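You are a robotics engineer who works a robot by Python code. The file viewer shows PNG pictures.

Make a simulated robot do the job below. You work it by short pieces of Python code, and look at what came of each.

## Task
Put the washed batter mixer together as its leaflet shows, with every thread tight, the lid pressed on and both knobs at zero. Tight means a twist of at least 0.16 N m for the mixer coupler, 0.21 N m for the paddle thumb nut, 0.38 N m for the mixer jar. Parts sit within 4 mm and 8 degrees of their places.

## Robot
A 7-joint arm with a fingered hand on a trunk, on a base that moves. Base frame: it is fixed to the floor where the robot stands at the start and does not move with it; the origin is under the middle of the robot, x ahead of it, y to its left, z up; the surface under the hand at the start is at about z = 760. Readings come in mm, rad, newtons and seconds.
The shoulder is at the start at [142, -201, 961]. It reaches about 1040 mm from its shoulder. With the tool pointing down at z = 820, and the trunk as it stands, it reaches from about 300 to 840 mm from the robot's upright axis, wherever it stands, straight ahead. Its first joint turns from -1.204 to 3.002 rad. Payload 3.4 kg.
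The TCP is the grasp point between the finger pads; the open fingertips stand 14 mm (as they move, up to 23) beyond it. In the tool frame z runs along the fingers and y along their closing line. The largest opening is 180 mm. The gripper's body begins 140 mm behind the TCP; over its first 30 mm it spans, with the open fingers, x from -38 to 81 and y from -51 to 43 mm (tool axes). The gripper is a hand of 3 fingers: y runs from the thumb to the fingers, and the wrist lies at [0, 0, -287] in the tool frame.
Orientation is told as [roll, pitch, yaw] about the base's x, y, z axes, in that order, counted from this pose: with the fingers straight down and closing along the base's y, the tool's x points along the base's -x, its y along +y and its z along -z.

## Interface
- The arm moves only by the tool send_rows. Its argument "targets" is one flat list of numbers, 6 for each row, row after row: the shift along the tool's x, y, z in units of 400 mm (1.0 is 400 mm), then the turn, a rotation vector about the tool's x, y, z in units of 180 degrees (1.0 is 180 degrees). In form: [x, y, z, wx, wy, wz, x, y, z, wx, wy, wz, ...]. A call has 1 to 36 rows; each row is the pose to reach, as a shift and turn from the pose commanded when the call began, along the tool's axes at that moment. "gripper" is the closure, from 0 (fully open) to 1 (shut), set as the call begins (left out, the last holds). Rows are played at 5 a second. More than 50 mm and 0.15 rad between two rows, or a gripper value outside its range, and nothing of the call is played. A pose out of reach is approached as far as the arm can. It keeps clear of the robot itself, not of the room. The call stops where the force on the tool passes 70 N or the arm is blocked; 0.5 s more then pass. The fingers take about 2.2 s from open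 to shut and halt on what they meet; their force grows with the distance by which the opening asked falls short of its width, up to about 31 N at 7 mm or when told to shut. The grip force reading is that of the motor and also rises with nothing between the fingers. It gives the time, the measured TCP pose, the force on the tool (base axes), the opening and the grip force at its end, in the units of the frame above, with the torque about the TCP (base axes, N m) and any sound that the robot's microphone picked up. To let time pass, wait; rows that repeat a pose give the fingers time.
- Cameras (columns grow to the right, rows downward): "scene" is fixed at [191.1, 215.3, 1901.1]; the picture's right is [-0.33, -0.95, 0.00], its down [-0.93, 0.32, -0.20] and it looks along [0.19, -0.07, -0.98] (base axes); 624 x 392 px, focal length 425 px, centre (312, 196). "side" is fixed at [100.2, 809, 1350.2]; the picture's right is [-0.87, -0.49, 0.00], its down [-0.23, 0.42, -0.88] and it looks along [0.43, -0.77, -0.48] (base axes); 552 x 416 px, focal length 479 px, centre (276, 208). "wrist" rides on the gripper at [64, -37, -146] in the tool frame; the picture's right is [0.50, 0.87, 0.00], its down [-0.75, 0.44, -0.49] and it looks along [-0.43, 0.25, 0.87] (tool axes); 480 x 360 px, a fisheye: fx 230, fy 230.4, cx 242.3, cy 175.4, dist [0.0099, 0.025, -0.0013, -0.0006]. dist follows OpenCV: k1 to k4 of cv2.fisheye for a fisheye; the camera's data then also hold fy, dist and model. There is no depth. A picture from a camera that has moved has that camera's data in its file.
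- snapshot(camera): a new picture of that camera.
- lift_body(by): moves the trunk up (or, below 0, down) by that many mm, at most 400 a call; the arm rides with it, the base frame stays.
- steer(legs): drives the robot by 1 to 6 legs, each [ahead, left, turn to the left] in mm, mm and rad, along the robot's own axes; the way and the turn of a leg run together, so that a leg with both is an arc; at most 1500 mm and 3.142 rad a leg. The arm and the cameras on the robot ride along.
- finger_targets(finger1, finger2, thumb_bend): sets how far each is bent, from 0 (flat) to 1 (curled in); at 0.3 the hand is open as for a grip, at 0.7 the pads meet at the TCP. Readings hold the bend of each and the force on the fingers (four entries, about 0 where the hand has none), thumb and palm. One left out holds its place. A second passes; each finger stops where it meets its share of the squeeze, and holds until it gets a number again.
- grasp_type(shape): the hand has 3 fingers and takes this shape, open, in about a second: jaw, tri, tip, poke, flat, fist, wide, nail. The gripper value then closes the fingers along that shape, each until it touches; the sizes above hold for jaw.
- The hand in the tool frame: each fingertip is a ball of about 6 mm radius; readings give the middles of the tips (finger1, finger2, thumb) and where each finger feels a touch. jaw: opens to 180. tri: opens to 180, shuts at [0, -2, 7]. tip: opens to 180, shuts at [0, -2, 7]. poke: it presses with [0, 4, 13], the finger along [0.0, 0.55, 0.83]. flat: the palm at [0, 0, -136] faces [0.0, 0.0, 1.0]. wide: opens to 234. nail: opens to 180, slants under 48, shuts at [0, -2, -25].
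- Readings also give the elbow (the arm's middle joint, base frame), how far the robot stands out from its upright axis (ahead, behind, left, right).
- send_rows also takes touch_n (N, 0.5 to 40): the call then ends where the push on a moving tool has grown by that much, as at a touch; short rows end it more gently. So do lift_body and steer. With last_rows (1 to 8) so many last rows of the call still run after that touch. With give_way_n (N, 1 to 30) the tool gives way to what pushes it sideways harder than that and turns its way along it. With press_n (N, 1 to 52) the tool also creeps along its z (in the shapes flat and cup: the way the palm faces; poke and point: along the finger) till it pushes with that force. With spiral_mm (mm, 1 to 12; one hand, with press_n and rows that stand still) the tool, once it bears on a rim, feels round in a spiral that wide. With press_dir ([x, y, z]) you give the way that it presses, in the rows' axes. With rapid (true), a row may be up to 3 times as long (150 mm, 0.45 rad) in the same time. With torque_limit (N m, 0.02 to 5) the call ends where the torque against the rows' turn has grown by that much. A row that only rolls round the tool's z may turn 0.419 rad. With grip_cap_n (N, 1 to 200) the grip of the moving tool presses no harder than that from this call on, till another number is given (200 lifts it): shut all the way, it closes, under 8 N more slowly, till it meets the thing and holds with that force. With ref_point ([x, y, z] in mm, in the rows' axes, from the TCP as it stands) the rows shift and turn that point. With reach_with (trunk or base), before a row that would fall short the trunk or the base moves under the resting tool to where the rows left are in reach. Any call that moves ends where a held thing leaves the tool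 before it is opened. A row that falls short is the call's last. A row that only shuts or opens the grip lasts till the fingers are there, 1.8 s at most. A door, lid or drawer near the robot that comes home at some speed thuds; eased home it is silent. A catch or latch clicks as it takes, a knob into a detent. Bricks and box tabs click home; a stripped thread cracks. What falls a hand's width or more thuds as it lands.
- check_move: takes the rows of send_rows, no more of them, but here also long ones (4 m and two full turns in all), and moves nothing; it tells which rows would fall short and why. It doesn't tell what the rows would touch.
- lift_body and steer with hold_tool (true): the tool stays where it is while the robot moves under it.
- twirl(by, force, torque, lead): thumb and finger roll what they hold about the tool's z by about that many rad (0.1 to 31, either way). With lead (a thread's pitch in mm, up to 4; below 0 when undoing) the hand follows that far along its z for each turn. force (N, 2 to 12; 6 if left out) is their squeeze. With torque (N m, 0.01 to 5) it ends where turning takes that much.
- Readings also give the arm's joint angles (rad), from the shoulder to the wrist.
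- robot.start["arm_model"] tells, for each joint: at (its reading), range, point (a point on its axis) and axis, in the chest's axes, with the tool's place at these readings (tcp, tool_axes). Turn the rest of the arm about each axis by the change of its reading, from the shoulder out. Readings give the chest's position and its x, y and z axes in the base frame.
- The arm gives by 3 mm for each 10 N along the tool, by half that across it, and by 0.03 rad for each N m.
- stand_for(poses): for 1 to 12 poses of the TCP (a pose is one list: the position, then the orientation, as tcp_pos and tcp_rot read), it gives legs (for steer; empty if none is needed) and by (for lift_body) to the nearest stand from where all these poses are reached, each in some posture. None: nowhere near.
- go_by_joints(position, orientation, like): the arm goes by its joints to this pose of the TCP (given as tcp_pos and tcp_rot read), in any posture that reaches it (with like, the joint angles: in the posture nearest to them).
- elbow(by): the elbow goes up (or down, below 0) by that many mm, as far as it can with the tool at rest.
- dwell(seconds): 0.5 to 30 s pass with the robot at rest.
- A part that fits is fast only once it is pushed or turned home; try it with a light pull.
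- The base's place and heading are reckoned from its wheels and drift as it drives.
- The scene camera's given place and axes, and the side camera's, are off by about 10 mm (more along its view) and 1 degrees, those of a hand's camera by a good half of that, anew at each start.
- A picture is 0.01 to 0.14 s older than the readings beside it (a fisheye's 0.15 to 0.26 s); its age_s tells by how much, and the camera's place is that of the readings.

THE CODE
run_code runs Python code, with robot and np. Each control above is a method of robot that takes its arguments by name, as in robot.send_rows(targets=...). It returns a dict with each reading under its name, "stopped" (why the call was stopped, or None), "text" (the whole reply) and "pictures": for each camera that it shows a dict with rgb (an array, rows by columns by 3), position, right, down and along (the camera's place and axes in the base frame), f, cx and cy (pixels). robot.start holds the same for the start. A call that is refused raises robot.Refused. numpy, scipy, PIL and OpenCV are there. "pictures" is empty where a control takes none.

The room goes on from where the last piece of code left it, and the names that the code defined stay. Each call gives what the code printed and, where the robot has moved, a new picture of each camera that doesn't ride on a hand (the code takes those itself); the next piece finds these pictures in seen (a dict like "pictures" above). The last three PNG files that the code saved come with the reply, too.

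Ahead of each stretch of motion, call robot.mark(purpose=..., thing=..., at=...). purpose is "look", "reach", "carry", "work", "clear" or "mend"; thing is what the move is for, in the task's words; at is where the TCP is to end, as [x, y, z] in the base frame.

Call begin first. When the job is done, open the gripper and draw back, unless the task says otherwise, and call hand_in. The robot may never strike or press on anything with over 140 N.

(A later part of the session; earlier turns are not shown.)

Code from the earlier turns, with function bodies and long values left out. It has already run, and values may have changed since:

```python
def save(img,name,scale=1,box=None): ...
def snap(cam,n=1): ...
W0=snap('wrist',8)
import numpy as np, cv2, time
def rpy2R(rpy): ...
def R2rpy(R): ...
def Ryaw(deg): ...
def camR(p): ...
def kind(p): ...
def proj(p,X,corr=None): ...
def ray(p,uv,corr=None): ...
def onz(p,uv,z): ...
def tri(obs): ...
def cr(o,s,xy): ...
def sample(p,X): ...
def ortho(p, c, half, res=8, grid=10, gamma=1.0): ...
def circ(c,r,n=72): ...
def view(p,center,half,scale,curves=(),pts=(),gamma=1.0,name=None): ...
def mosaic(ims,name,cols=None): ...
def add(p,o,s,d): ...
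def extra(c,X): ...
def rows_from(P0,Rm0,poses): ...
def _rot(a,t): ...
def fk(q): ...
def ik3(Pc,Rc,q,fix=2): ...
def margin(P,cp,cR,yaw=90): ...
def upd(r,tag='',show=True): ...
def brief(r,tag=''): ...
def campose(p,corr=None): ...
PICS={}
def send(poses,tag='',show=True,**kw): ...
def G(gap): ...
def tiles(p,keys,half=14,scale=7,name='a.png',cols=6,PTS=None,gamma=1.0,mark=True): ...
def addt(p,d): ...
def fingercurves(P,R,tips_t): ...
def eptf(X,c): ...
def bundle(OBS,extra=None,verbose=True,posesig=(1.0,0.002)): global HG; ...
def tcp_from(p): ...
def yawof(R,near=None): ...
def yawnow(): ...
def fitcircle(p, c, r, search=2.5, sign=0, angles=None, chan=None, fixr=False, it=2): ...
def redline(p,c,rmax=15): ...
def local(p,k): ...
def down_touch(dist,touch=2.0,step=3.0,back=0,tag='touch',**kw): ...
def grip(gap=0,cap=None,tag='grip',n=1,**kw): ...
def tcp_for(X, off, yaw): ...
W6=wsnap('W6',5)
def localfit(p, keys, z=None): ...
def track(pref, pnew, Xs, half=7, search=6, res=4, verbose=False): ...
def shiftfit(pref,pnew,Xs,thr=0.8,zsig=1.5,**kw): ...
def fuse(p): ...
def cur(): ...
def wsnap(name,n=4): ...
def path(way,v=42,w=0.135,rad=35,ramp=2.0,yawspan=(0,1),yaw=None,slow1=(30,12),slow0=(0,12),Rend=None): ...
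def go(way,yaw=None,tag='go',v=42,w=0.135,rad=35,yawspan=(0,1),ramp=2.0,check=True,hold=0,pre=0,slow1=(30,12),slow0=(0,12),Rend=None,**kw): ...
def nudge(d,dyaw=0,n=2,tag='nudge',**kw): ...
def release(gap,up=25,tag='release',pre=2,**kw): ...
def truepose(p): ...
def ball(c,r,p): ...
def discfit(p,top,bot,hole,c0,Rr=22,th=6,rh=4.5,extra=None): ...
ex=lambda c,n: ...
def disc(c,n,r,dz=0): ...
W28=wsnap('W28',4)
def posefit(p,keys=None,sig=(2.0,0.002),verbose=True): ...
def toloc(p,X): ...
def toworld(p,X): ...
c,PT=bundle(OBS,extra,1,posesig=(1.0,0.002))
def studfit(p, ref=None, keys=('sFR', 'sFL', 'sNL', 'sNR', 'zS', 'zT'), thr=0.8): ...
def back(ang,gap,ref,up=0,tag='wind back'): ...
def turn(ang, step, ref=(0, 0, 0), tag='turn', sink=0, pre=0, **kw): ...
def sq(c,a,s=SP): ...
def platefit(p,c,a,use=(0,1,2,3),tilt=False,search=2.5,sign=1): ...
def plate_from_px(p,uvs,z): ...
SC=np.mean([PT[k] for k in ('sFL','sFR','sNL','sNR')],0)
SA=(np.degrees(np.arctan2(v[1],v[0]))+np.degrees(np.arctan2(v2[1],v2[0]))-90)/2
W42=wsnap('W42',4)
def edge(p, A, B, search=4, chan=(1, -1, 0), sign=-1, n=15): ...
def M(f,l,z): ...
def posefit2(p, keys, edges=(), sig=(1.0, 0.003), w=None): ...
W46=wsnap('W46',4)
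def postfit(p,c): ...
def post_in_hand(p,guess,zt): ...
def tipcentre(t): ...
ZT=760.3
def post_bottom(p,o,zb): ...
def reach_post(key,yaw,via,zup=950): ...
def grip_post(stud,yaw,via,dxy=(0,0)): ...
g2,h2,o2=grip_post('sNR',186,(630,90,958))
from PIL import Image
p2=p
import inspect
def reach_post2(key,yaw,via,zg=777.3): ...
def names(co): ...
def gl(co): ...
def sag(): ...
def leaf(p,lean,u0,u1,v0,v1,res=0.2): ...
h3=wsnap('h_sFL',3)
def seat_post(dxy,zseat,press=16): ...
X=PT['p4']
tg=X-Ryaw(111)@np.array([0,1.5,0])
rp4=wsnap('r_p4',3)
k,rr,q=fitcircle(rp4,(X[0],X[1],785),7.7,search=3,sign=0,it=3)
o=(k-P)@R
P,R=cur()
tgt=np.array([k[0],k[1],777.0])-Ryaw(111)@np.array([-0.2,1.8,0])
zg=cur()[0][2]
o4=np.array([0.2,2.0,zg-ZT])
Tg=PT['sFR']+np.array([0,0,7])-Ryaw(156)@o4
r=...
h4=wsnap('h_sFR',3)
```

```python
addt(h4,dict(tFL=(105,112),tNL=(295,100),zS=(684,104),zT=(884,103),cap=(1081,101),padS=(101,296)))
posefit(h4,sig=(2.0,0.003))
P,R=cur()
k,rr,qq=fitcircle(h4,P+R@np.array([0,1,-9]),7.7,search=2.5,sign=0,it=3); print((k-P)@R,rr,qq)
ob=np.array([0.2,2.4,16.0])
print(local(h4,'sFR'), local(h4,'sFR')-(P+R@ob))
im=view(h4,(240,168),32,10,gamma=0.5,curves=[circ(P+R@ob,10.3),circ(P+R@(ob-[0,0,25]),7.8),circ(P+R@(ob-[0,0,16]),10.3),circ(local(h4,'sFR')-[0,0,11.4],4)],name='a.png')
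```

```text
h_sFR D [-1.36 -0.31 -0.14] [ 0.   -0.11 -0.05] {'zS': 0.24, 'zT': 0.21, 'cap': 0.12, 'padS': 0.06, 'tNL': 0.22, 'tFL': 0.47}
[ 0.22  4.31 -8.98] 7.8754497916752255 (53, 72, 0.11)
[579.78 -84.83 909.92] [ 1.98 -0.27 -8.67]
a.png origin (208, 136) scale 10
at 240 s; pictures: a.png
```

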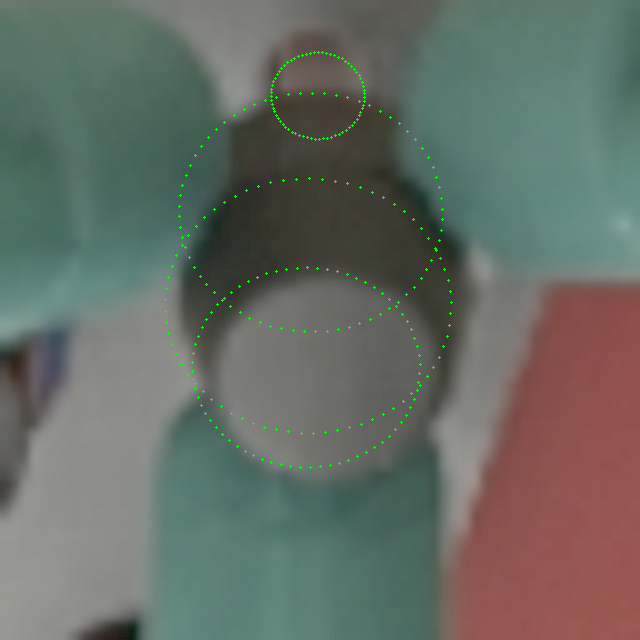

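```python
r=seat_post((1.8,0.85),914.3)
```

```text
[lower] t=241.1 P=[582.7 -81.1 924.8] rpy=[ -0.17  -0.23 155.96] F=[ 0.9 -1.8 -0.5] T=[-0.03, 0.0, 0.0] gap=16.7 ff=19.9 stop=stopped in row 5: the force on the tool changed by as much as was asked; the commanded pose now lies on the row's line, as far along as the tool got
     tips [[14.3, 8.5, 6.2], [-10.8, 9.0, 6.9], [-0.2, -11.4, 5.7]] ffs [21.4, 20.0, 0.0, 0.1, 16.1, 0.1] q [ 1.98  0.95 -1.53  1.53 -1.46  1.78 -0.56]
     >> touch: [[10.9, 7.7, 7.1], [-8.5, 7.0, 6.8], [0.1, -7.7, 6.1]] | joints allow a turn about the tool's z of: [3.491, -2.443] | stopped in row 5: the force on the tool changed by as much as was asked; the commanded pose now lies on the row's line, as far along as the tool got
None
at 241 s; pictures: scene, side
```

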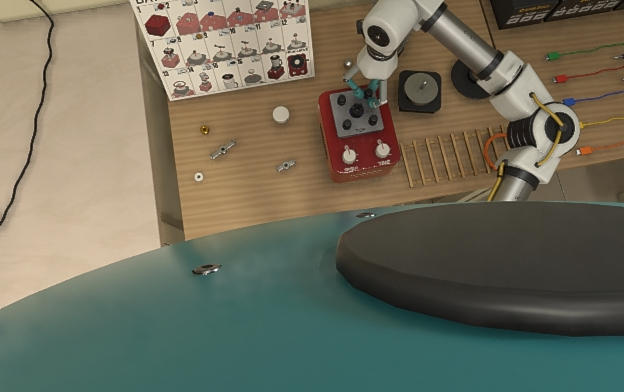

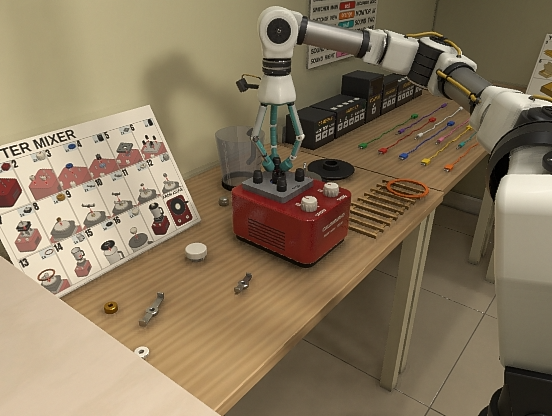

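```python
h5=wsnap('h_sFR2',3)
tiles(h5,['tFL','tNL','zS','zT','cap','padS'])
```

```text
h_sFR2 tcp [581.96 -81.04 924.67] rpy [ -0.2   -0.36 155.9 ]
at 241 s; pictures: a.png
```

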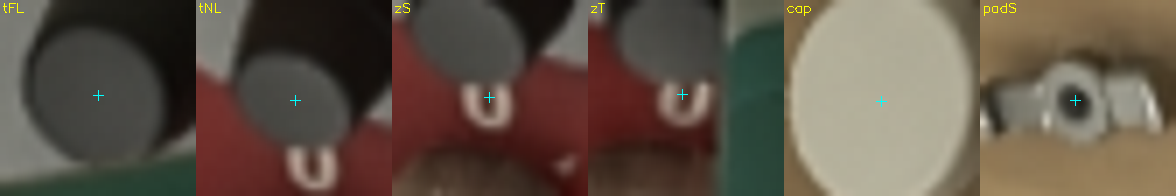

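```python
addt(h5,dict(tFL=(97,96),tNL=(293,103),zS=(487,100),zT=(683,98),cap=(879,99),padS=(1074,102)))
posefit(h5,sig=(2.0,0.003))
P,R=cur()
k,rr,qq=fitcircle(h5,P+R@np.array([0,1,-9]),7.7,search=2.5,sign=0,it=3); print((k-P)@R,rr,qq)
ob=np.array([0.8,3.4,16.0])
print(local(h5,'sFR'), local(h5,'sFR')-(P+R@ob))
im=view(h5,(240,168),32,10,gamma=0.5,curves=[circ(P+R@ob,10.3),circ(P+R@(ob-[0,0,25]),7.8),circ(P+R@(ob-[0,0,16]),10.3),circ(local(h5,'sFR')-[0,0,11.4],4)],name='a.png')
```

```text
h_sFR2 D [ 0.33 -0.11  0.89] [ 0.01  0.04 -0.03] {'zS': 0.13, 'zT': 0.04, 'cap': 0.09, 'padS': 0.14, 'tNL': 0.06, 'tFL': 0.07}
[ 0.45  4.41 -9.01] 7.84756096192106 (54, 72, 0.13)
[581.4  -84.62 910.95] [ 0.17 -0.24  2.29]
a.png origin (208, 136) scale 10
at 241 s; pictures: a.png
```

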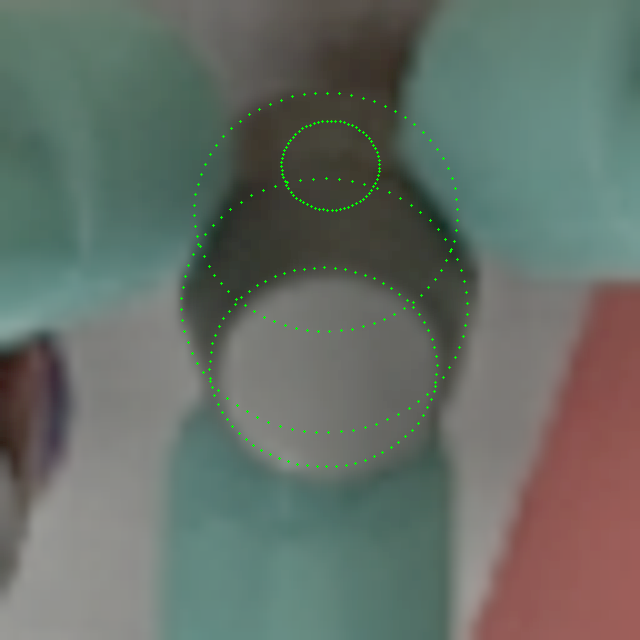

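```python
P,R=cur(); Rr=Ryaw(156)
r=send([(np.array([P[0]+0.3,P[1]-0.6,z]),Rr) for z in (922,919,916,913,911.5)],'lower',touch_n=7)
print(r.get('heard'))
```

```text
[lower] t=242.4 P=[582.2 -82.1 914.4] rpy=[ -0.34   0.17 156.42] F=[-0.2 -1.6  3.2] T=[0.02, 0.01, -0.03] gap=15.8 ff=19.9 stop=None
     tips [[12.9, 9.2, 7.5], [-11.8, 7.9, 7.4], [0.0, -10.9, 6.4]] ffs [21.3, 21.2, 0.0, 0.1, 15.9, 0.1] q [ 1.97  0.96 -1.54  1.55 -1.47  1.76 -0.56]
     >> touch: [[10.3, 8.0, 6.9], [-9.0, 6.4, 7.4], [-0.5, -7.5, 6.8]] | joints allow a turn about the tool's z of: [3.491, -2.443] | heard: snap
snap
at 242 s; pictures: scene, side
```

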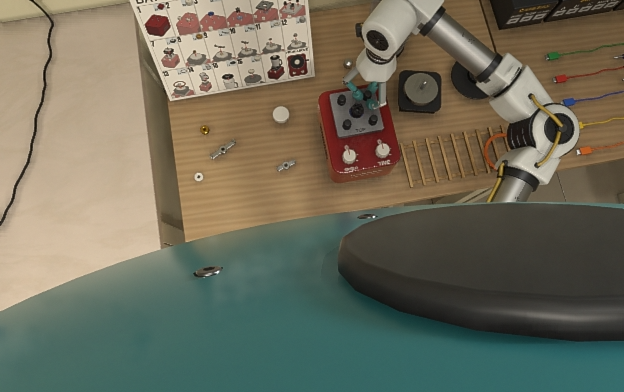

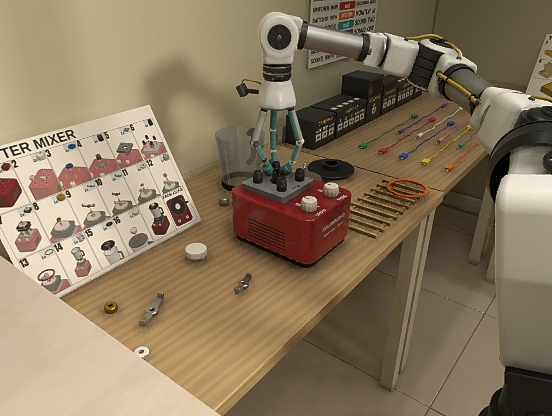

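```python
print(list(PICS.keys()))
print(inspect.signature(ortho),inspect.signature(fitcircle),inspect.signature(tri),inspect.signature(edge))
cands=[('h3',h3),('h4',h4),('h5',h5),('h2',h2),('p2',p2),('W28',W28),('W42',W42),('W46',W46),('W0',W0),('W6',W6)]
ims=[]
for n_,p in cands:
    c=np.ravel(proj(p,np.array([588,-260,800.])))
    print(n_,c,p['position'])
    ims.append(view(p,c,60,3,gamma=0.6)[0])
mosaic(ims,'a.png',5)
```

```text
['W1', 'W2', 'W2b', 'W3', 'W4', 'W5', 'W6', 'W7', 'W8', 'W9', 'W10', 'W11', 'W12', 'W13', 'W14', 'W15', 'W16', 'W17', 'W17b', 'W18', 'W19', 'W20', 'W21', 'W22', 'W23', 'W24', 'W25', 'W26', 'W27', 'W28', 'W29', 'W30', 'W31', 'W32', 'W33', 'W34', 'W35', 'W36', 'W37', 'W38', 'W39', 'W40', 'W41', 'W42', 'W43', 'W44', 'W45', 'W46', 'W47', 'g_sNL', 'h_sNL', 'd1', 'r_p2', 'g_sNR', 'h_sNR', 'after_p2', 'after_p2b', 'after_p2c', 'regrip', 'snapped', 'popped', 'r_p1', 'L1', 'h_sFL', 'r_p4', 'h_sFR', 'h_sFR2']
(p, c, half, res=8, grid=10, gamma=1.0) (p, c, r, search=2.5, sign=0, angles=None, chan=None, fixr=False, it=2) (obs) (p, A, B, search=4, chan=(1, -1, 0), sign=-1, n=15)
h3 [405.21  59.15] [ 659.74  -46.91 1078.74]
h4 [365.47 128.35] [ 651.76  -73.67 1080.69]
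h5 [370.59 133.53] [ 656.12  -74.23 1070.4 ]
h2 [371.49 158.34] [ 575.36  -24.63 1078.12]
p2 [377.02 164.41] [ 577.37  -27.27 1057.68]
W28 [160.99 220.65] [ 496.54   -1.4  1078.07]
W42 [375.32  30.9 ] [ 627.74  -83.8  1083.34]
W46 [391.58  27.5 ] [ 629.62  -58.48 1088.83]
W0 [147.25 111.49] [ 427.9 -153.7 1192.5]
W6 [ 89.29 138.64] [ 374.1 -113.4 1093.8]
at 242 s; pictures: a.png
```

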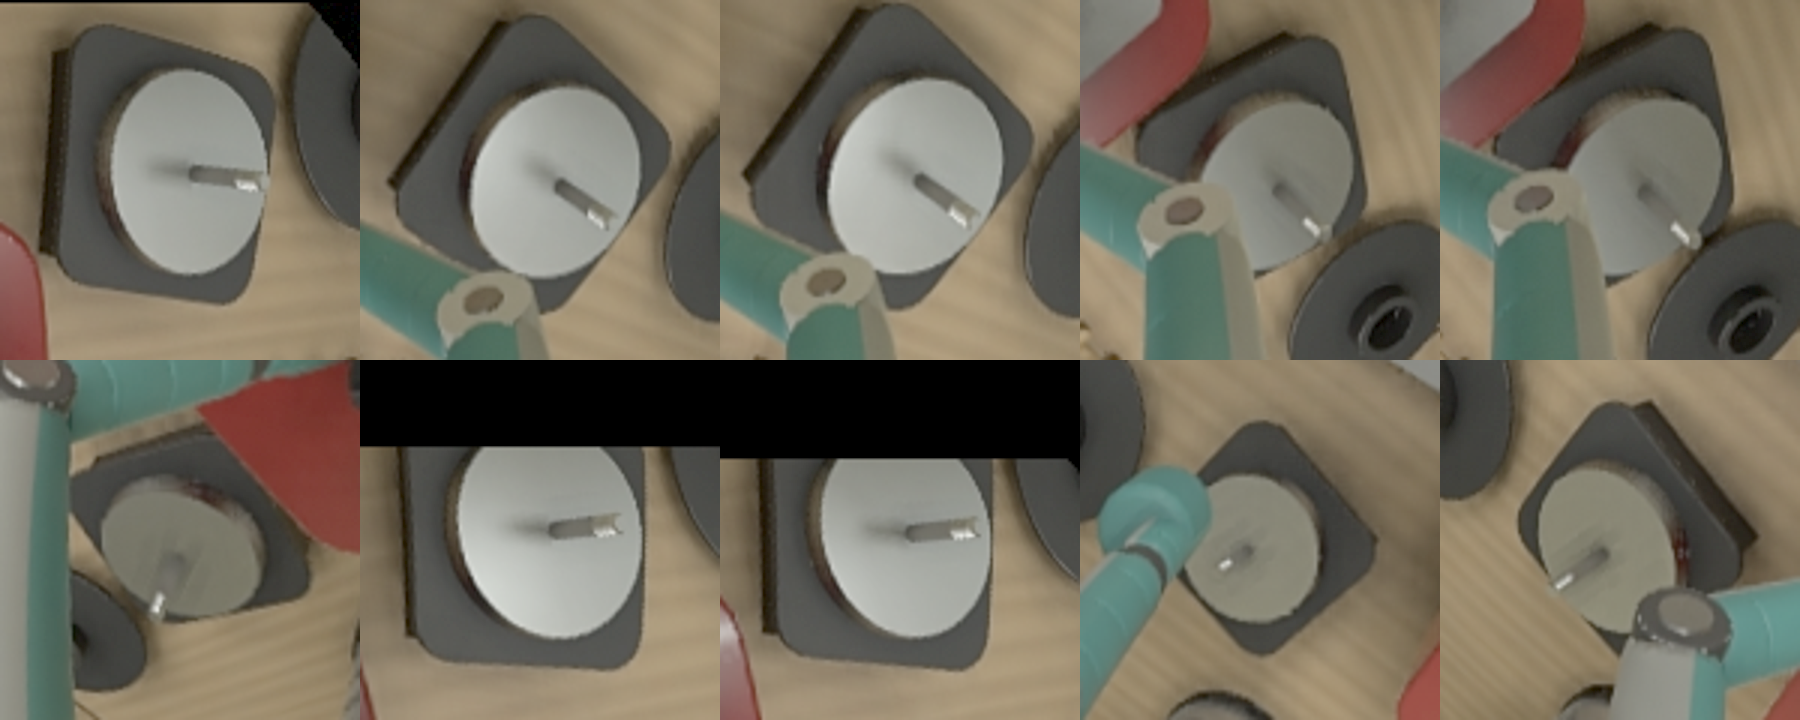

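```python
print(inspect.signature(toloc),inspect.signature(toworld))
for z in (800,805,810,815):
    out=[]
    for n_,p in [('h3',h3),('h4',h4),('h5',h5),('W42',W42),('W46',W46),('W0',W0),('W6',W6),('p2',p2)]:
        c0=np.array([588.2,-259.6,z])
        try: cl=toloc(p,c0)
        except Exception as e: cl=c0
        k,rr,qq=fitcircle(p,cl,44,search=8,sign=0,it=1)
        k,rr,qq=fitcircle(p,k,rr,search=3,sign=0,it=2)
        print(z,n_,k-cl+c0,round(rr,2),qq)
```

```text
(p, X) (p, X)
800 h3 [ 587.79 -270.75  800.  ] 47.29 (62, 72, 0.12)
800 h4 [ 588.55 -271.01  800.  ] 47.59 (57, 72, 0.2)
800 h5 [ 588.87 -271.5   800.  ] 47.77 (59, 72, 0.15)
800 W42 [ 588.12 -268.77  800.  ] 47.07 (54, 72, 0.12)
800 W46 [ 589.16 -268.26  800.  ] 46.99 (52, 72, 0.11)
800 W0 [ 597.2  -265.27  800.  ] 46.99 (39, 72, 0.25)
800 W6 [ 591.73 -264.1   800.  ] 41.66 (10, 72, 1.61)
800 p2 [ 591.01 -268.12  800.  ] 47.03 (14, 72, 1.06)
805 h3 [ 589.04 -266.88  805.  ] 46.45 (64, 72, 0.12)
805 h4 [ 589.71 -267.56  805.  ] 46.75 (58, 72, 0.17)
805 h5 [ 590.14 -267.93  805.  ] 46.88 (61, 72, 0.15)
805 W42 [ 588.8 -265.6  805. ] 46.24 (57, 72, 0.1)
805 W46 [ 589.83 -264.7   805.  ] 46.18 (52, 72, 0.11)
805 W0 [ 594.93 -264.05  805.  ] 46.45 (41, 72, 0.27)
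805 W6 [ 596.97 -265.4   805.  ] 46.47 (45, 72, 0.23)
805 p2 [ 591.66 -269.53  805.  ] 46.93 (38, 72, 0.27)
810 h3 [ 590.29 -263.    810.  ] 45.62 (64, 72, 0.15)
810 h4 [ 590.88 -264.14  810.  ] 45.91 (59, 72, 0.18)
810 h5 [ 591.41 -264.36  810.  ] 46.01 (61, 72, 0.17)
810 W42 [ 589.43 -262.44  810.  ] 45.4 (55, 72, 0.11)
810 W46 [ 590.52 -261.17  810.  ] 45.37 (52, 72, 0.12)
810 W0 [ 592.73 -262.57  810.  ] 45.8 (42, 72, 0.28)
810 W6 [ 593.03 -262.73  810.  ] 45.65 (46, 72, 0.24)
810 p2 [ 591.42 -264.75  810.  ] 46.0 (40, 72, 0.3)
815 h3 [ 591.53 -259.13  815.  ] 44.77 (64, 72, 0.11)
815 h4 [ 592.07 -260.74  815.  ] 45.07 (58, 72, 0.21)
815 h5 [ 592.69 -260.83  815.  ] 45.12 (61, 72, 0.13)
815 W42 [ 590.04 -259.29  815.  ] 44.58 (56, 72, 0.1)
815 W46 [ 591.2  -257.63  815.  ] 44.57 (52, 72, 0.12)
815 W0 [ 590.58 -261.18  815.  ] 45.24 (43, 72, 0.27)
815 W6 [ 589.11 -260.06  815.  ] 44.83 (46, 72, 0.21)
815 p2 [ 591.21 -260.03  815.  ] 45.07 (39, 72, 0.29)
at 242 s; pictures: none, as the robot has not moved
```

```python
JB=np.array([591.2,-261.7,812.3])
ims=[]
for z in (792,):
    for n_,p in [('h3',h3),('h5',h5),('W42',W42),('W0',W0),('W6',W6),('W28',W28)]:
        c=toloc(p,np.array([JB[0],JB[1],z]))
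        im=ortho(p,c,90,res=3.3,grid=10,gamma=0.6)
        ims.append(im[0] if isinstance(im,tuple) else im)
mosaic([np.asarray(i) for i in ims],'a.png',3)
```

```text
at 242 s; pictures: a.png
```

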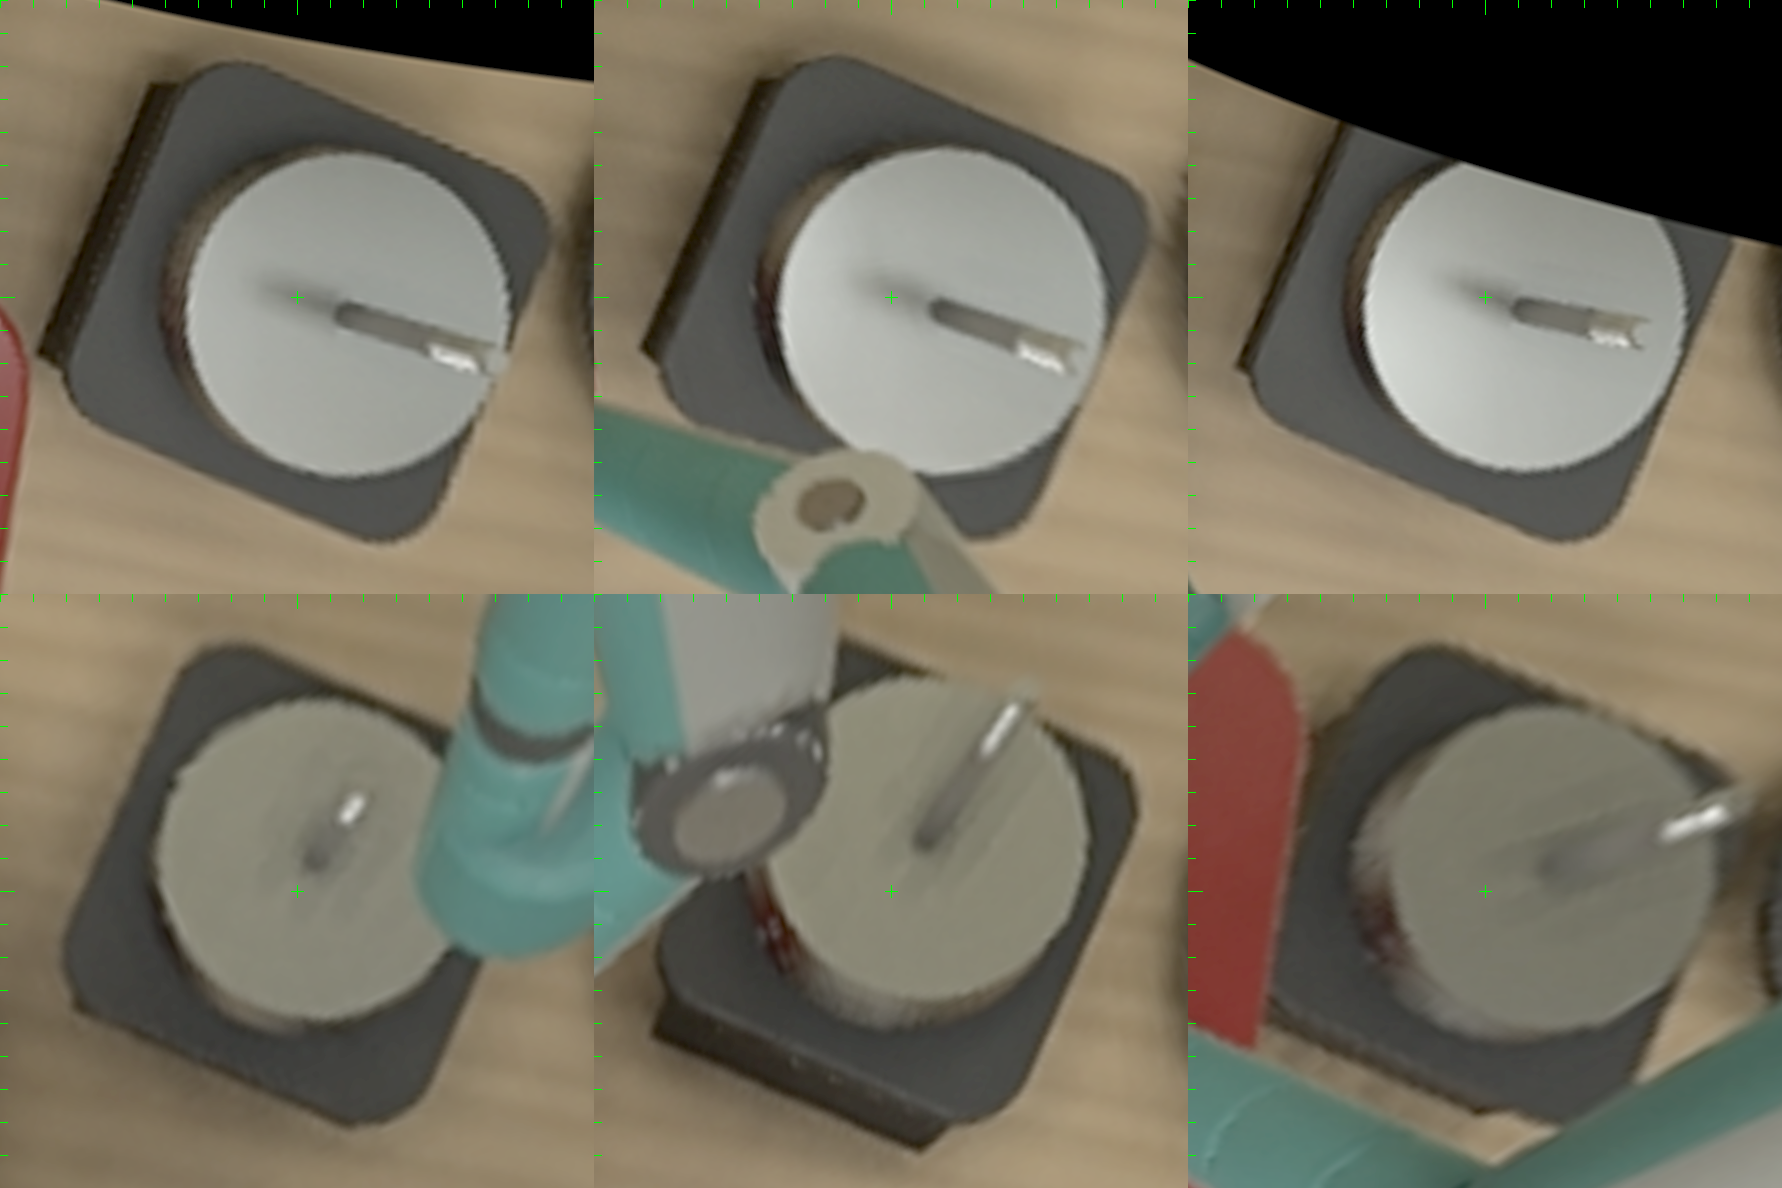

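```python
from scipy.optimize import least_squares
from scipy.ndimage import map_coordinates, gaussian_filter1d
def edgepts(p,A,B,nrm,search=4,chan=(1,1,1),sign=0,n=15,step=0.1):
    """image points of strongest edge across segment A-B (local frame); nrm: unit search direction"""
    img=p['rgb'].astype(float)@np.array(chan,float); out=[]
    s=np.arange(-search,search+1e-6,step)
    for t in np.linspace(0,1,n):
        X0=A+(B-A)*t; Xs=X0+s[:,None]*nrm; uv=np.asarray(proj(p,Xs))
        if uv.min()<1 or uv[:,0].max()>img.shape[1]-2 or uv[:,1].max()>img.shape[0]-2: continue
        v=map_coordinates(img,[uv[:,1],uv[:,0]],order=3,mode='nearest')
        g=gaussian_filter1d(v,4,order=1); g=np.abs(g) if sign==0 else g*sign
        i=np.argmax(g)
        if 2<i<len(s)-3: out.append((Xs[i],uv[i],g[i],s[i]))
    return out
def sqedges(p,c,ang,half,L=35,sides=(0,1,2,3),**kw):
    res={}
    for j in sides:
        a=np.radians(ang+90*j); n_=np.array([np.cos(a),np.sin(a),0]); t_=np.array([-n_[1],n_[0],0])
        e=edgepts(p,c+half*n_-L*t_,c+half*n_+L*t_,n_,**kw)
        if len(e)<6: continue
        tt=np.array([(x[0]-c)@t_ for x in e]); ss=np.array([x[3] for x in e])
        f=least_squares(lambda w:w[0]+w[1]*tt-ss,[np.median(ss),0],loss='cauchy',f_scale=0.3)
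        res[j]=(round(half+f.x[0],2),round(ang-np.degrees(f.x[1]),2),int((np.abs(f.fun)<0.5).sum()),len(e))
    return res
for n_,p,sd in [('h3',h3,(0,2,3)),('h5',h5,(0,3)),('W42',W42,(2,3)),('W46',W46,(2,3)),('W0',W0,(0,1,2,3)),('W6',W6,(3,0))]:
    c=toloc(p,np.array([JB[0],JB[1],796.]))
    print(n_,sqedges(p,c,-24,60,L=38,sides=sd,chan=(1,0,-1),sign=1,search=5))
```

```text
h3 {0: (np.float64(59.55), np.float64(-23.33), 14, 15), 2: (np.float64(59.38), np.float64(-23.15), 15, 15), 3: (np.float64(60.0), np.float64(-24.0), 10, 15)}
h5 {0: (np.float64(60.9), np.float64(-23.54), 11, 15), 3: (np.float64(60.52), np.float64(-23.3), 15, 15)}
W42 {2: (np.float64(60.0), np.float64(-24.0), 14, 15), 3: (np.float64(59.46), np.float64(-23.32), 15, 15)}
W46 {2: (np.float64(59.71), np.float64(-23.59), 15, 15), 3: (np.float64(57.49), np.float64(-23.47), 14, 15)}
W0 {0: (np.float64(61.14), np.float64(-23.37), 8, 15), 1: (np.float64(58.05), np.float64(-23.63), 15, 15), 2: (np.float64(60.68), np.float64(-24.09), 7, 15), 3: (np.float64(59.93), np.float64(-21.28), 7, 15)}
W6 {3: (np.float64(60.67), np.float64(-23.36), 15, 15), 0: (np.float64(61.78), np.float64(-23.36), 6, 15)}
at 242 s; pictures: none, as the robot has not moved
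```

```python
P,R=cur()
robot.mark(purpose='clear',thing='rubber post',at=[float(P[0]),float(P[1]-12),955.])
r=go([(P[0],P[1],940),(P[0],P[1]-12,957)],pre=3,rad=(10,),slow0=(12,10),slow1=(0,12),gripper=G(39),tag='clear')
print(r.get('heard'))
robot.mark(purpose='reach',thing='jar base',at=[float(JB[0]),float(JB[1]),812.])
r=go([(JB[0],JB[1],935),(JB[0],JB[1],813.5)],yaw=141,rad=(55,),gripper=G(114),yawspan=(0,0.7),tag='to jar base')
j1=wsnap('r_jb',3); P,R=cur()
k,rr,q=fitcircle(j1,JB,45.4,search=5,sign=0,it=3); o=(k-P)@R; print('boss',k,rr,q,o)
Image.fromarray(j1['rgb']).resize((960,720),Image.BICUBIC).save('a.png')
```

```text
[clear] t=245.4 P=[581.1 -92.8 953.6] rpy=[  0.23   0.11 156.36] F=[ 0.  -0.1 -0.1] T=[-0.03, 0.02, -0.02] gap=39.0 ff=0.1 stop=None
     tips [[23.1, 13.2, 6.9], [-22.9, 13.1, 7.0], [-0.4, -25.4, 8.2]] ffs [0.0, 0.0, 0.0, 0.1, 0.1, 0.1] q [ 2.02  0.95 -1.51  1.49 -1.45  1.84 -0.6 ]
     >> joints allow a turn about the tool's z of: [3.665, -2.269]
None
[to jar base] t=248.2 P=[ 591.5 -262.5  814. ] rpy=[  0.17   0.   140.72] F=[0.  0.4 0.6] T=[-0.04, -0.01, 0.01] gap=114.4 ff=0.1 stop=None
     tips [[54.3, 30.7, 7.4], [-55.2, 30.9, 7.8], [-0.2, -62.8, 7.9]] ffs [0.0, 0.0, 0.1, 0.1, 0.1, 0.1] q [ 1.78  1.17 -1.55  1.34 -1.58  1.61 -0.72]
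     >> joints allow a turn about the tool's z of: [3.665, -2.269]
r_jb tcp [ 591.17 -262.42  814.08] rpy [  0.08  -0.01 140.7 ]
boss [ 594.26 -263.98  812.3 ] 44.338223217064716 (72, 72, 0.1) [ 3.39 -0.75  1.78]
at 248 s; pictures: scene, side, a.png
```

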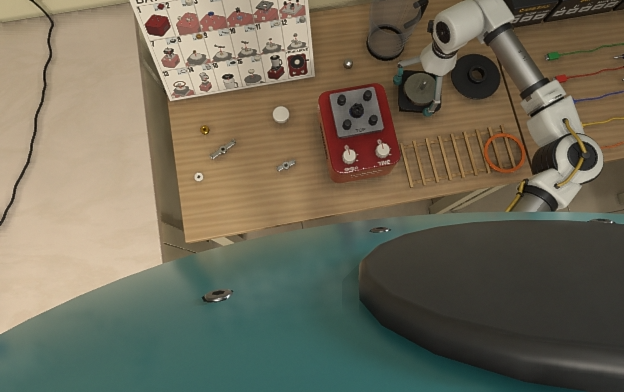

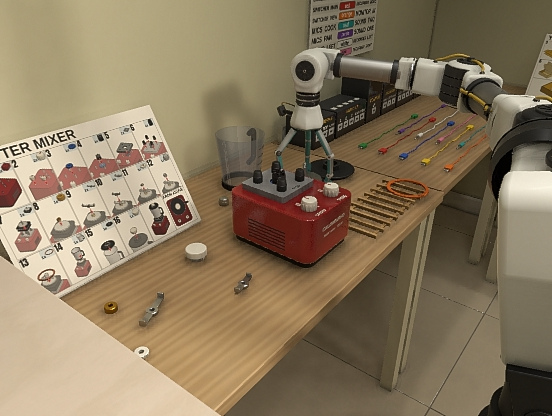

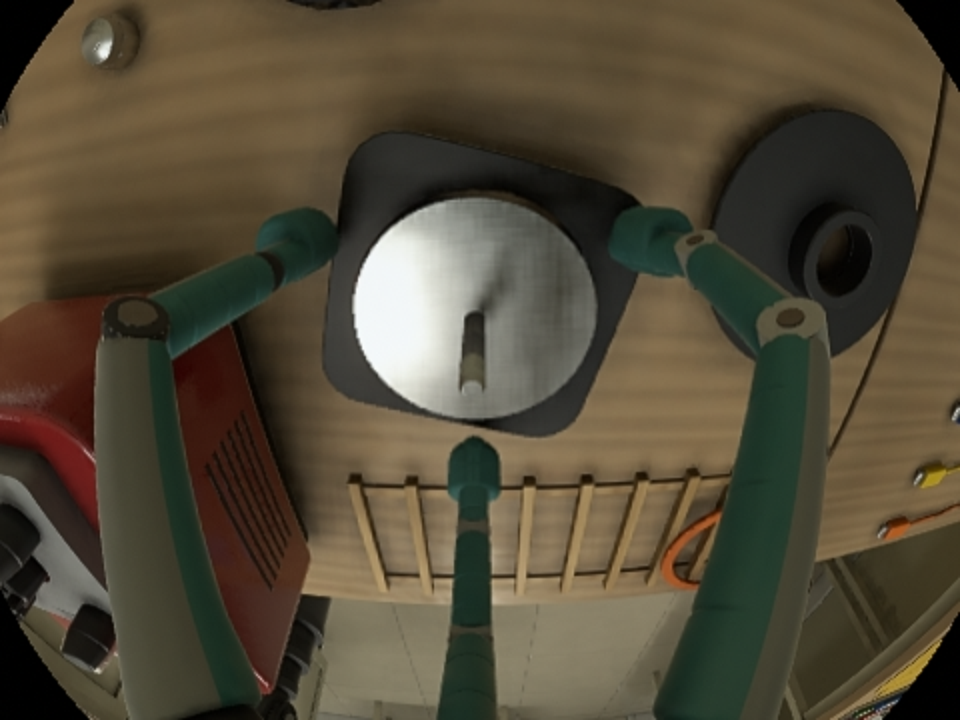

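```python
k,rr,q=fitcircle(j1,JB-[0,0,3],45.3,search=5,sign=0,it=3); print(k,rr,q)
print(sqedges(j1,k-[0,0,16.3],-23.4,59.8,L=30,chan=(1,0,-1),sign=1,search=5))
Rr=Ryaw(141)
tgt=np.array([k[0],k[1],809.3])-Rr@np.array([0,0.7,0])
r=send([(tgt,Rr)]*2,'centre',gripper=G(100))
r=grip(0,cap=200)
j2=wsnap('g_jb',3); P,R=cur()
for dz in (-2,0,2):
    k2,rr,q=fitcircle(j2,k+[0,0,dz],45.3,search=4,sign=0,it=3); print((k2-P)@R,rr,q)
print(sqedges(j2,k2-[0,0,18.3],-23.4,59.8,L=30,chan=(1,0,-1),sign=1,search=5))
Image.fromarray(j2['rgb']).resize((960,720),Image.BICUBIC).save('a.png')
```

```text
[ 592.85 -263.68  809.3 ] 45.23300497617685 (72, 72, 0.1)
{0: (np.float64(59.48), np.float64(-23.58), 15, 15), 1: (np.float64(60.12), np.float64(-23.64), 11, 15), 2: (np.float64(60.28), np.float64(-23.24), 14, 15), 3: (np.float64(59.49), np.float64(-23.63), 15, 15)}
[centre] t=249.3 P=[ 594.2 -262.4  812.7] rpy=[  0.29   0.   141.12] F=[-1.1  0.   5.3] T=[-0.11, 0.04, -0.03] gap=86.3 ff=6.8 stop=None
     tips [[43.4, 26.3, 6.9], [-43.8, 24.5, 6.8], [-0.6, -49.3, 7.2]] ffs [15.2, 15.6, 0.0, 0.0, 12.1, 0.0] q [ 1.78  1.17 -1.55  1.32 -1.58  1.61 -0.74]
     >> touch: [[41.0, 23.7, 7.7], [-42.0, 24.0, 7.2], [0.1, -45.7, 7.7]] | joints allow a turn about the tool's z of: [3.665, -2.269]
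[grip] t=250.1 P=[ 593.4 -261.8  811.3] rpy=[  0.29   0.   141.12] F=[0.3 1.1 4.9] T=[-0.07, 0.06, -0.08] gap=84.9 ff=30.6 stop=None
     tips [[42.0, 25.3, 7.2], [-43.8, 24.5, 6.8], [0.7, -47.9, 5.7]] ffs [29.9, 30.3, 0.0, 0.0, 29.1, 0.0] q [ 1.78  1.17 -1.55  1.32 -1.58  1.61 -0.74]
     >> mean force: [-0.12, 0.47, 5.04] | touch: [[40.3, 23.4, 6.7], [-41.2, 24.6, 7.8], [0.2, -45.9, 7.4]] | joints allow a turn about the tool's z of: [3.665, -2.269]
g_jb tcp [ 593.12 -261.87  811.54] rpy [  0.2    0.01 141.13]
[-2.34  2.64  4.25] 46.74975604649554 (67, 72, 0.11)
[-1.43  2.16  2.25] 46.12806066763884 (67, 72, 0.09)
[-0.52  1.68  0.25] 45.515510808926635 (68, 72, 0.1)
{0: (np.float64(59.69), np.float64(-23.6), 15, 15), 1: (np.float64(61.01), np.float64(-23.75), 8, 15), 2: (np.float64(62.45), np.float64(-24.02), 11, 14), 3: (np.float64(60.79), np.float64(-23.94), 14, 15)}
at 250 s; pictures: scene, side, a.png
```

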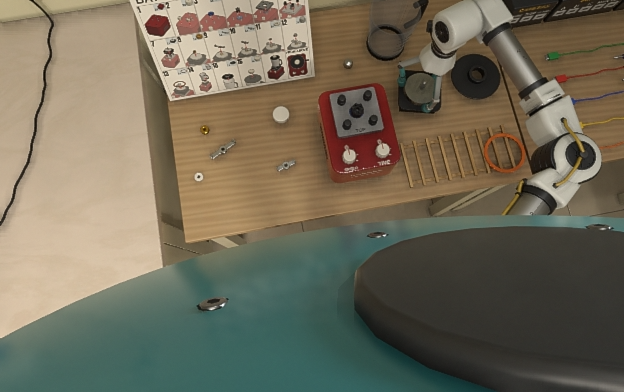

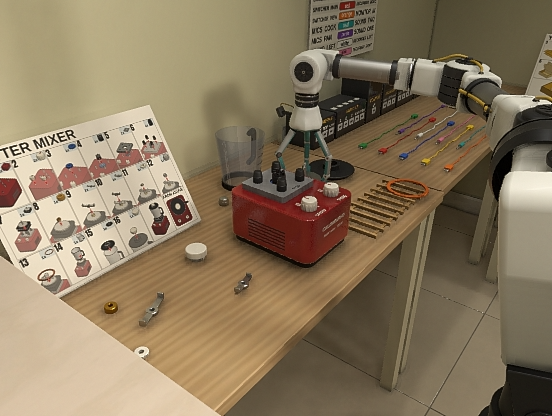

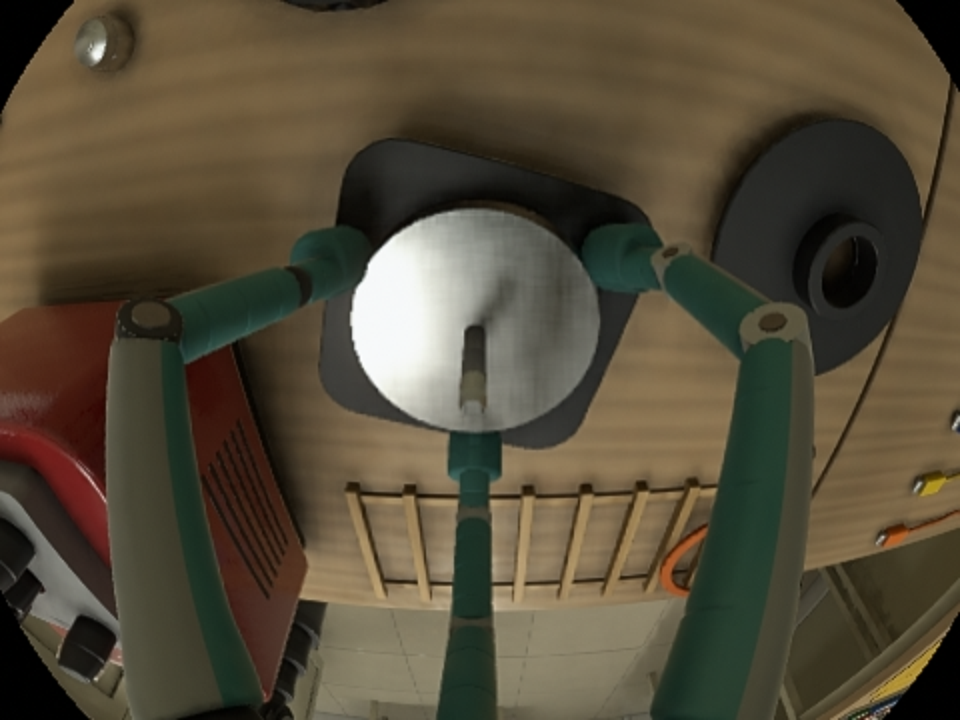

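```python
P,R=cur()
oj=np.array([-0.2,1.5,51.5]); Tg=np.array([SC[0],SC[1],924+8.])-Ryaw(155.8)@oj
robot.mark(purpose='carry',thing='jar base',at=[float(x) for x in Tg])
sg=sag()
r=go([(P[0],P[1],1008+sg),(Tg[0],Tg[1],1008+sg),Tg+[0,0,sg]],yaw=155.8,rad=(55,20),slow0=(10,10),v=36,yawspan=(0.35,0.9),slow1=(15,10),tag='to mixer')
j3=wsnap('h_jb',3); P,R=cur()
for dz in (-2,0,2):
    k2,rr,q=fitcircle(j3,P+R@np.array([0,1.5,dz]),45.3,search=4,sign=0,it=3); print((k2-P)@R,rr,q)
Image.fromarray(j3['rgb']).resize((960,720),Image.BICUBIC).save('b.png')
tiles(j3,['zS','zT','kTtop','cap','padS','padL','brass','washer','nut','lid'])
```

```text
[to mixer] t=253.9 P=[554.5 -48.5 985.4] rpy=[ -0.23  -0.06 155.62] F=[-0.1 -0.5 -3. ] T=[0.02, 0.01, 0.01] gap=84.3 ff=30.9 stop=None
     tips [[41.9, 26.3, 6.9], [-43.4, 26.6, 7.3], [-0.4, -47.0, 5.8]] ffs [30.3, 28.7, 0.0, 0.0, 27.8, 0.0] q [ 2.07  0.91 -1.51  1.58 -1.38  1.86 -0.44]
     >> touch: [[40.3, 24.8, 7.5], [-40.3, 25.0, 6.7], [0.2, -44.1, 5.6]] | joints allow a turn about the tool's z of: [3.491, -2.443]
h_jb tcp [554.48 -48.04 985.36] rpy [ -0.1   -0.04 155.59]
[ 1.03  1.6  -2.  ] 44.70019220011919 (67, 72, 0.1)
[ 0.11  2.08 -0.  ] 45.317856263293216 (67, 72, 0.1)
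[-0.8   2.56  2.  ] 45.939005398737486 (66, 72, 0.1)
at 254 s; pictures: scene, side, b.png, a.png
```

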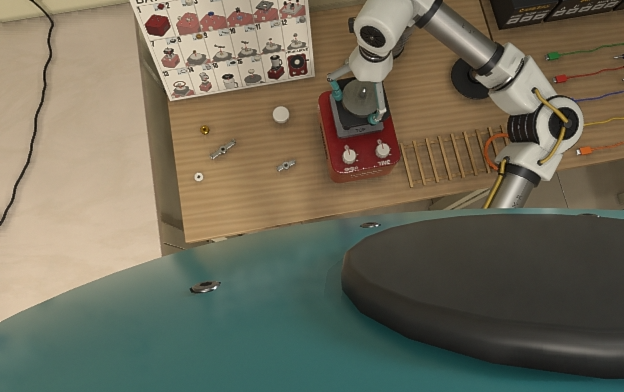

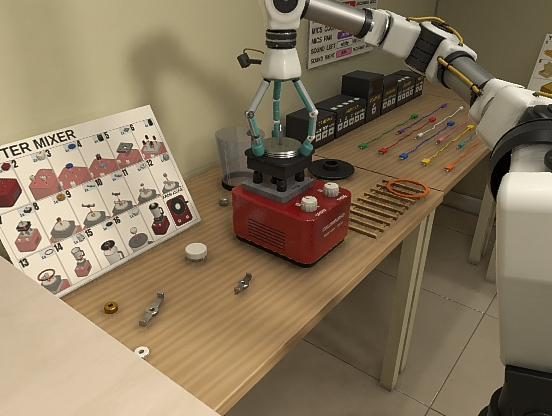

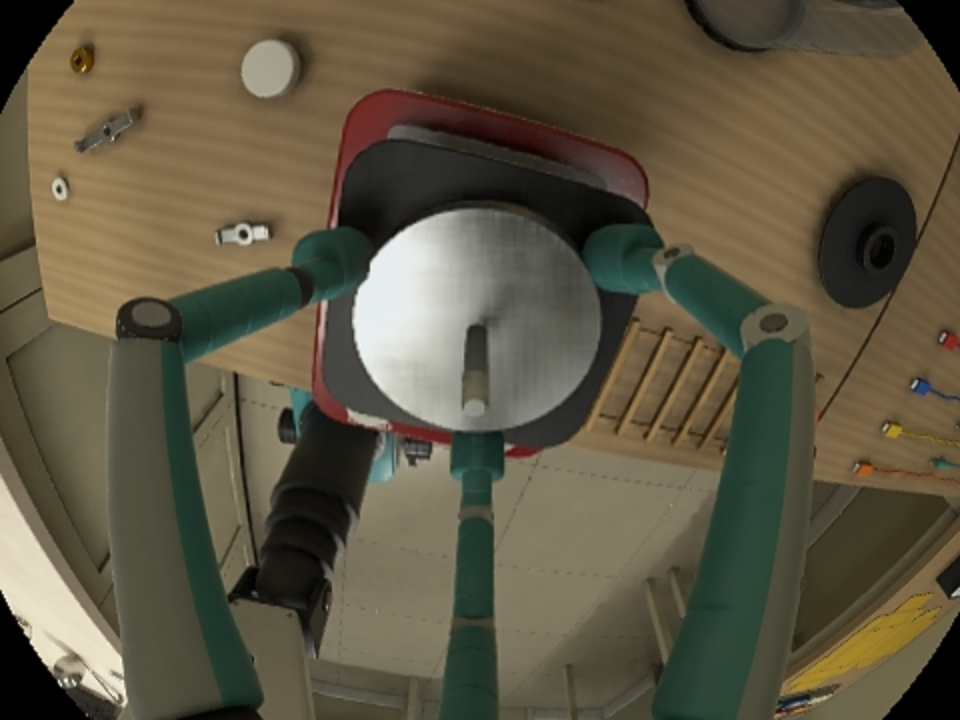

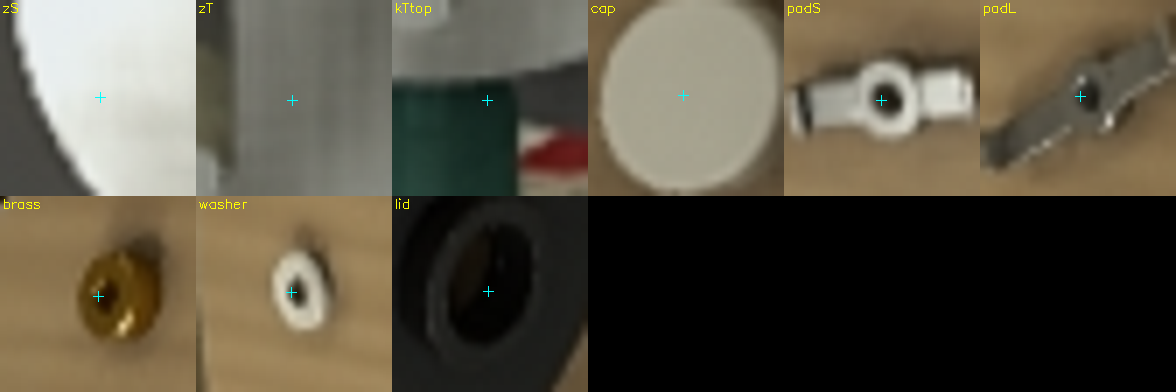

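```python
addt(j3,dict(cap=(688,92),padS=(887,99),padL=(1088,95),brass=(107,295),washer=(298,291),lid=(490,286)))
posefit(j3,sig=(2.0,0.003))
def mixedges(p):
    c=toloc(p,np.array([SC[0],SC[1],884.]))
    a=sqedges(p,c,SA if abs(SA)>1 else np.degrees(SA),75,L=55,sides=(0,),chan=(1,-1,0),sign=-1,search=5)
    a0=SA if abs(SA)>1 else np.degrees(SA)
    n_=np.array([np.cos(np.radians(a0)),np.sin(np.radians(a0)),0])
    b=sqedges(p,c+n_*25,a0,85,L=22,sides=(1,3),chan=(1,-1,0),sign=-1,search=5)
    return a,b
print(SA)
for p in (h3,h4,h5,j3): print(mixedges(p))
P,R=cur()
print(toloc(j3,np.array([SC[0],SC[1],924.])), P+R@np.array([0.1,2.1,51.5]))
print(sqedges(j3,P+R@np.array([0.1,2.1,16.3]),-9,59.8,L=30,chan=(1,0,-1),sign=1,search=3))
```

```text
h_jb D [ 0.92 -0.27 -1.31] [-0.11  0.05  0.08] {'cap': 0.22, 'brass': 0.28, 'washer': 0.05, 'padL': 0.07, 'padS': 0.33, 'lid': 0.07}
-8.965442623242026
({0: (np.float64(77.25), np.float64(-9.19), 10, 15)}, {1: (np.float64(86.82), np.float64(-9.36), 9, 15), 3: (np.float64(85.32), np.float64(-9.46), 15, 15)})
({0: (np.float64(77.2), np.float64(-8.89), 12, 15)}, {1: (np.float64(86.83), np.float64(-9.43), 15, 15), 3: (np.float64(85.24), np.float64(-7.28), 8, 15)})
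({0: (np.float64(77.37), np.float64(-8.49), 12, 15)}, {1: (np.float64(86.81), np.float64(-9.17), 15, 15), 3: (np.float64(85.86), np.float64(-9.69), 10, 15)})
({0: (np.float64(76.58), np.float64(-8.99), 14, 15)}, {1: (np.float64(86.76), np.float64(-9.67), 15, 15), 3: (np.float64(86.15), np.float64(-10.33), 4, 14)})
[554.59 -47.29 922.69] [553.71 -49.9  933.86]
{0: (np.float64(59.32), np.float64(-8.63), 15, 15), 1: (np.float64(60.47), np.float64(-8.29), 5, 14), 2: (np.float64(60.66), np.float64(-8.25), 8, 13), 3: (np.float64(60.08), np.float64(-8.06), 12, 15)}
at 254 s; pictures: none, as the robot has not moved
```

```python
P,R=cur(); Rr=Ryaw(155.1)
robot.mark(purpose='carry',thing='jar base',at=[float(P[0]+0.3),float(P[1]+2.7),950.])
r=send([(np.array([P[0]+0.3,P[1]+2.7,z]),Rr) for z in (981,976,970,964,958,952,946,942)],'lower',touch_n=5)
print(r.get('heard'))
```

```text
[lower] t=256.3 P=[554.9 -44.1 952. ] rpy=[ -0.11  -0.06 155.1 ] F=[ 0.8  0.1 -1.6] T=[-0.01, -0.02, -0.01] gap=84.3 ff=31.3 stop=stopped in row 8: the force on the tool changed by as much as was asked; the commanded pose now lies on the row's line, as far along as the tool got
     tips [[43.5, 27.7, 6.9], [-43.4, 26.6, 7.3], [-0.4, -47.0, 5.8]] ffs [30.7, 29.2, 0.0, 0.1, 26.9, 0.0] q [ 2.02  0.92 -1.52  1.61 -1.41  1.81 -0.42]
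     >> touch: [[40.3, 24.6, 7.7], [-39.8, 26.3, 7.5], [0.0, -43.5, 6.2]] | joints allow a turn about the tool's z of: [3.491, -2.443] | stopped in row 8: the force on the tool changed by as much as was asked; the commanded pose now lies on the row's line, as far along as the tool got
None
at 256 s; pictures: scene, side
```

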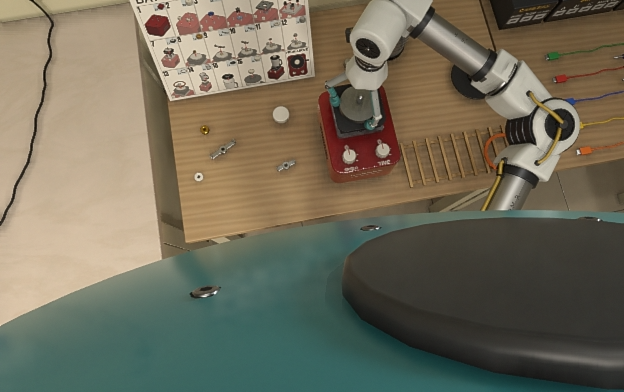

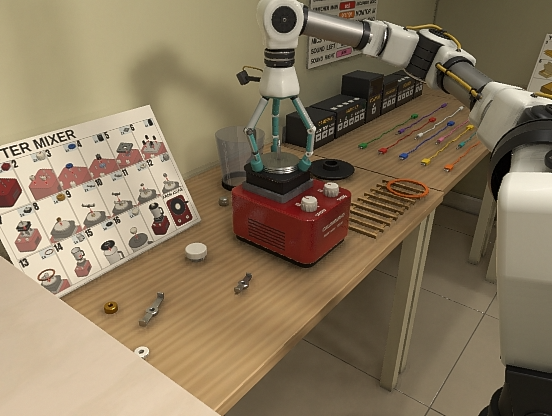

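```python
robot.mark(purpose='work',thing='jar base',at=[554.9,-44.1,950.])
r=robot.send_rows(targets=[0.]*6*4,press_n=15); upd(r,'press'); print(r.get('heard'))
j4=wsnap('s_jb',3); d_=snap('side',4)
Image.fromarray(np.clip((d_['rgb']/255.)**0.6*255,0,255).astype(np.uint8)).crop((220,130,350,230)).resize((1300,1000),Image.BICUBIC).save('b.png')
tiles(j4,['cap','padS','padL','brass','washer','lid'])
```

```text
[press] t=257.2 P=[554.7 -44.  951.7] rpy=[  0.     0.06 154.99] F=[ 0.2 -0.1 12.4] T=[-0.15, 0.11, -0.06] gap=84.6 ff=30.6 stop=None
     tips [[43.5, 27.7, 6.9], [-43.4, 26.6, 7.3], [-0.4, -47.0, 5.8]] ffs [35.2, 33.8, 0.1, 0.1, 27.1, 0.0] q [ 2.01  0.92 -1.52  1.61 -1.41  1.81 -0.42]
     >> mean force: [0.69, -0.77, 6.82] | touch: [[41.3, 24.7, 7.3], [-41.0, 26.8, 7.8], [-0.3, -43.9, 6.1]] | joints allow a turn about the tool's z of: [3.491, -2.443]
None
s_jb tcp [554.49 -44.28 951.53] rpy [ -0.06   0.04 154.96]
at 257 s; pictures: scene, side, b.png, a.png
```

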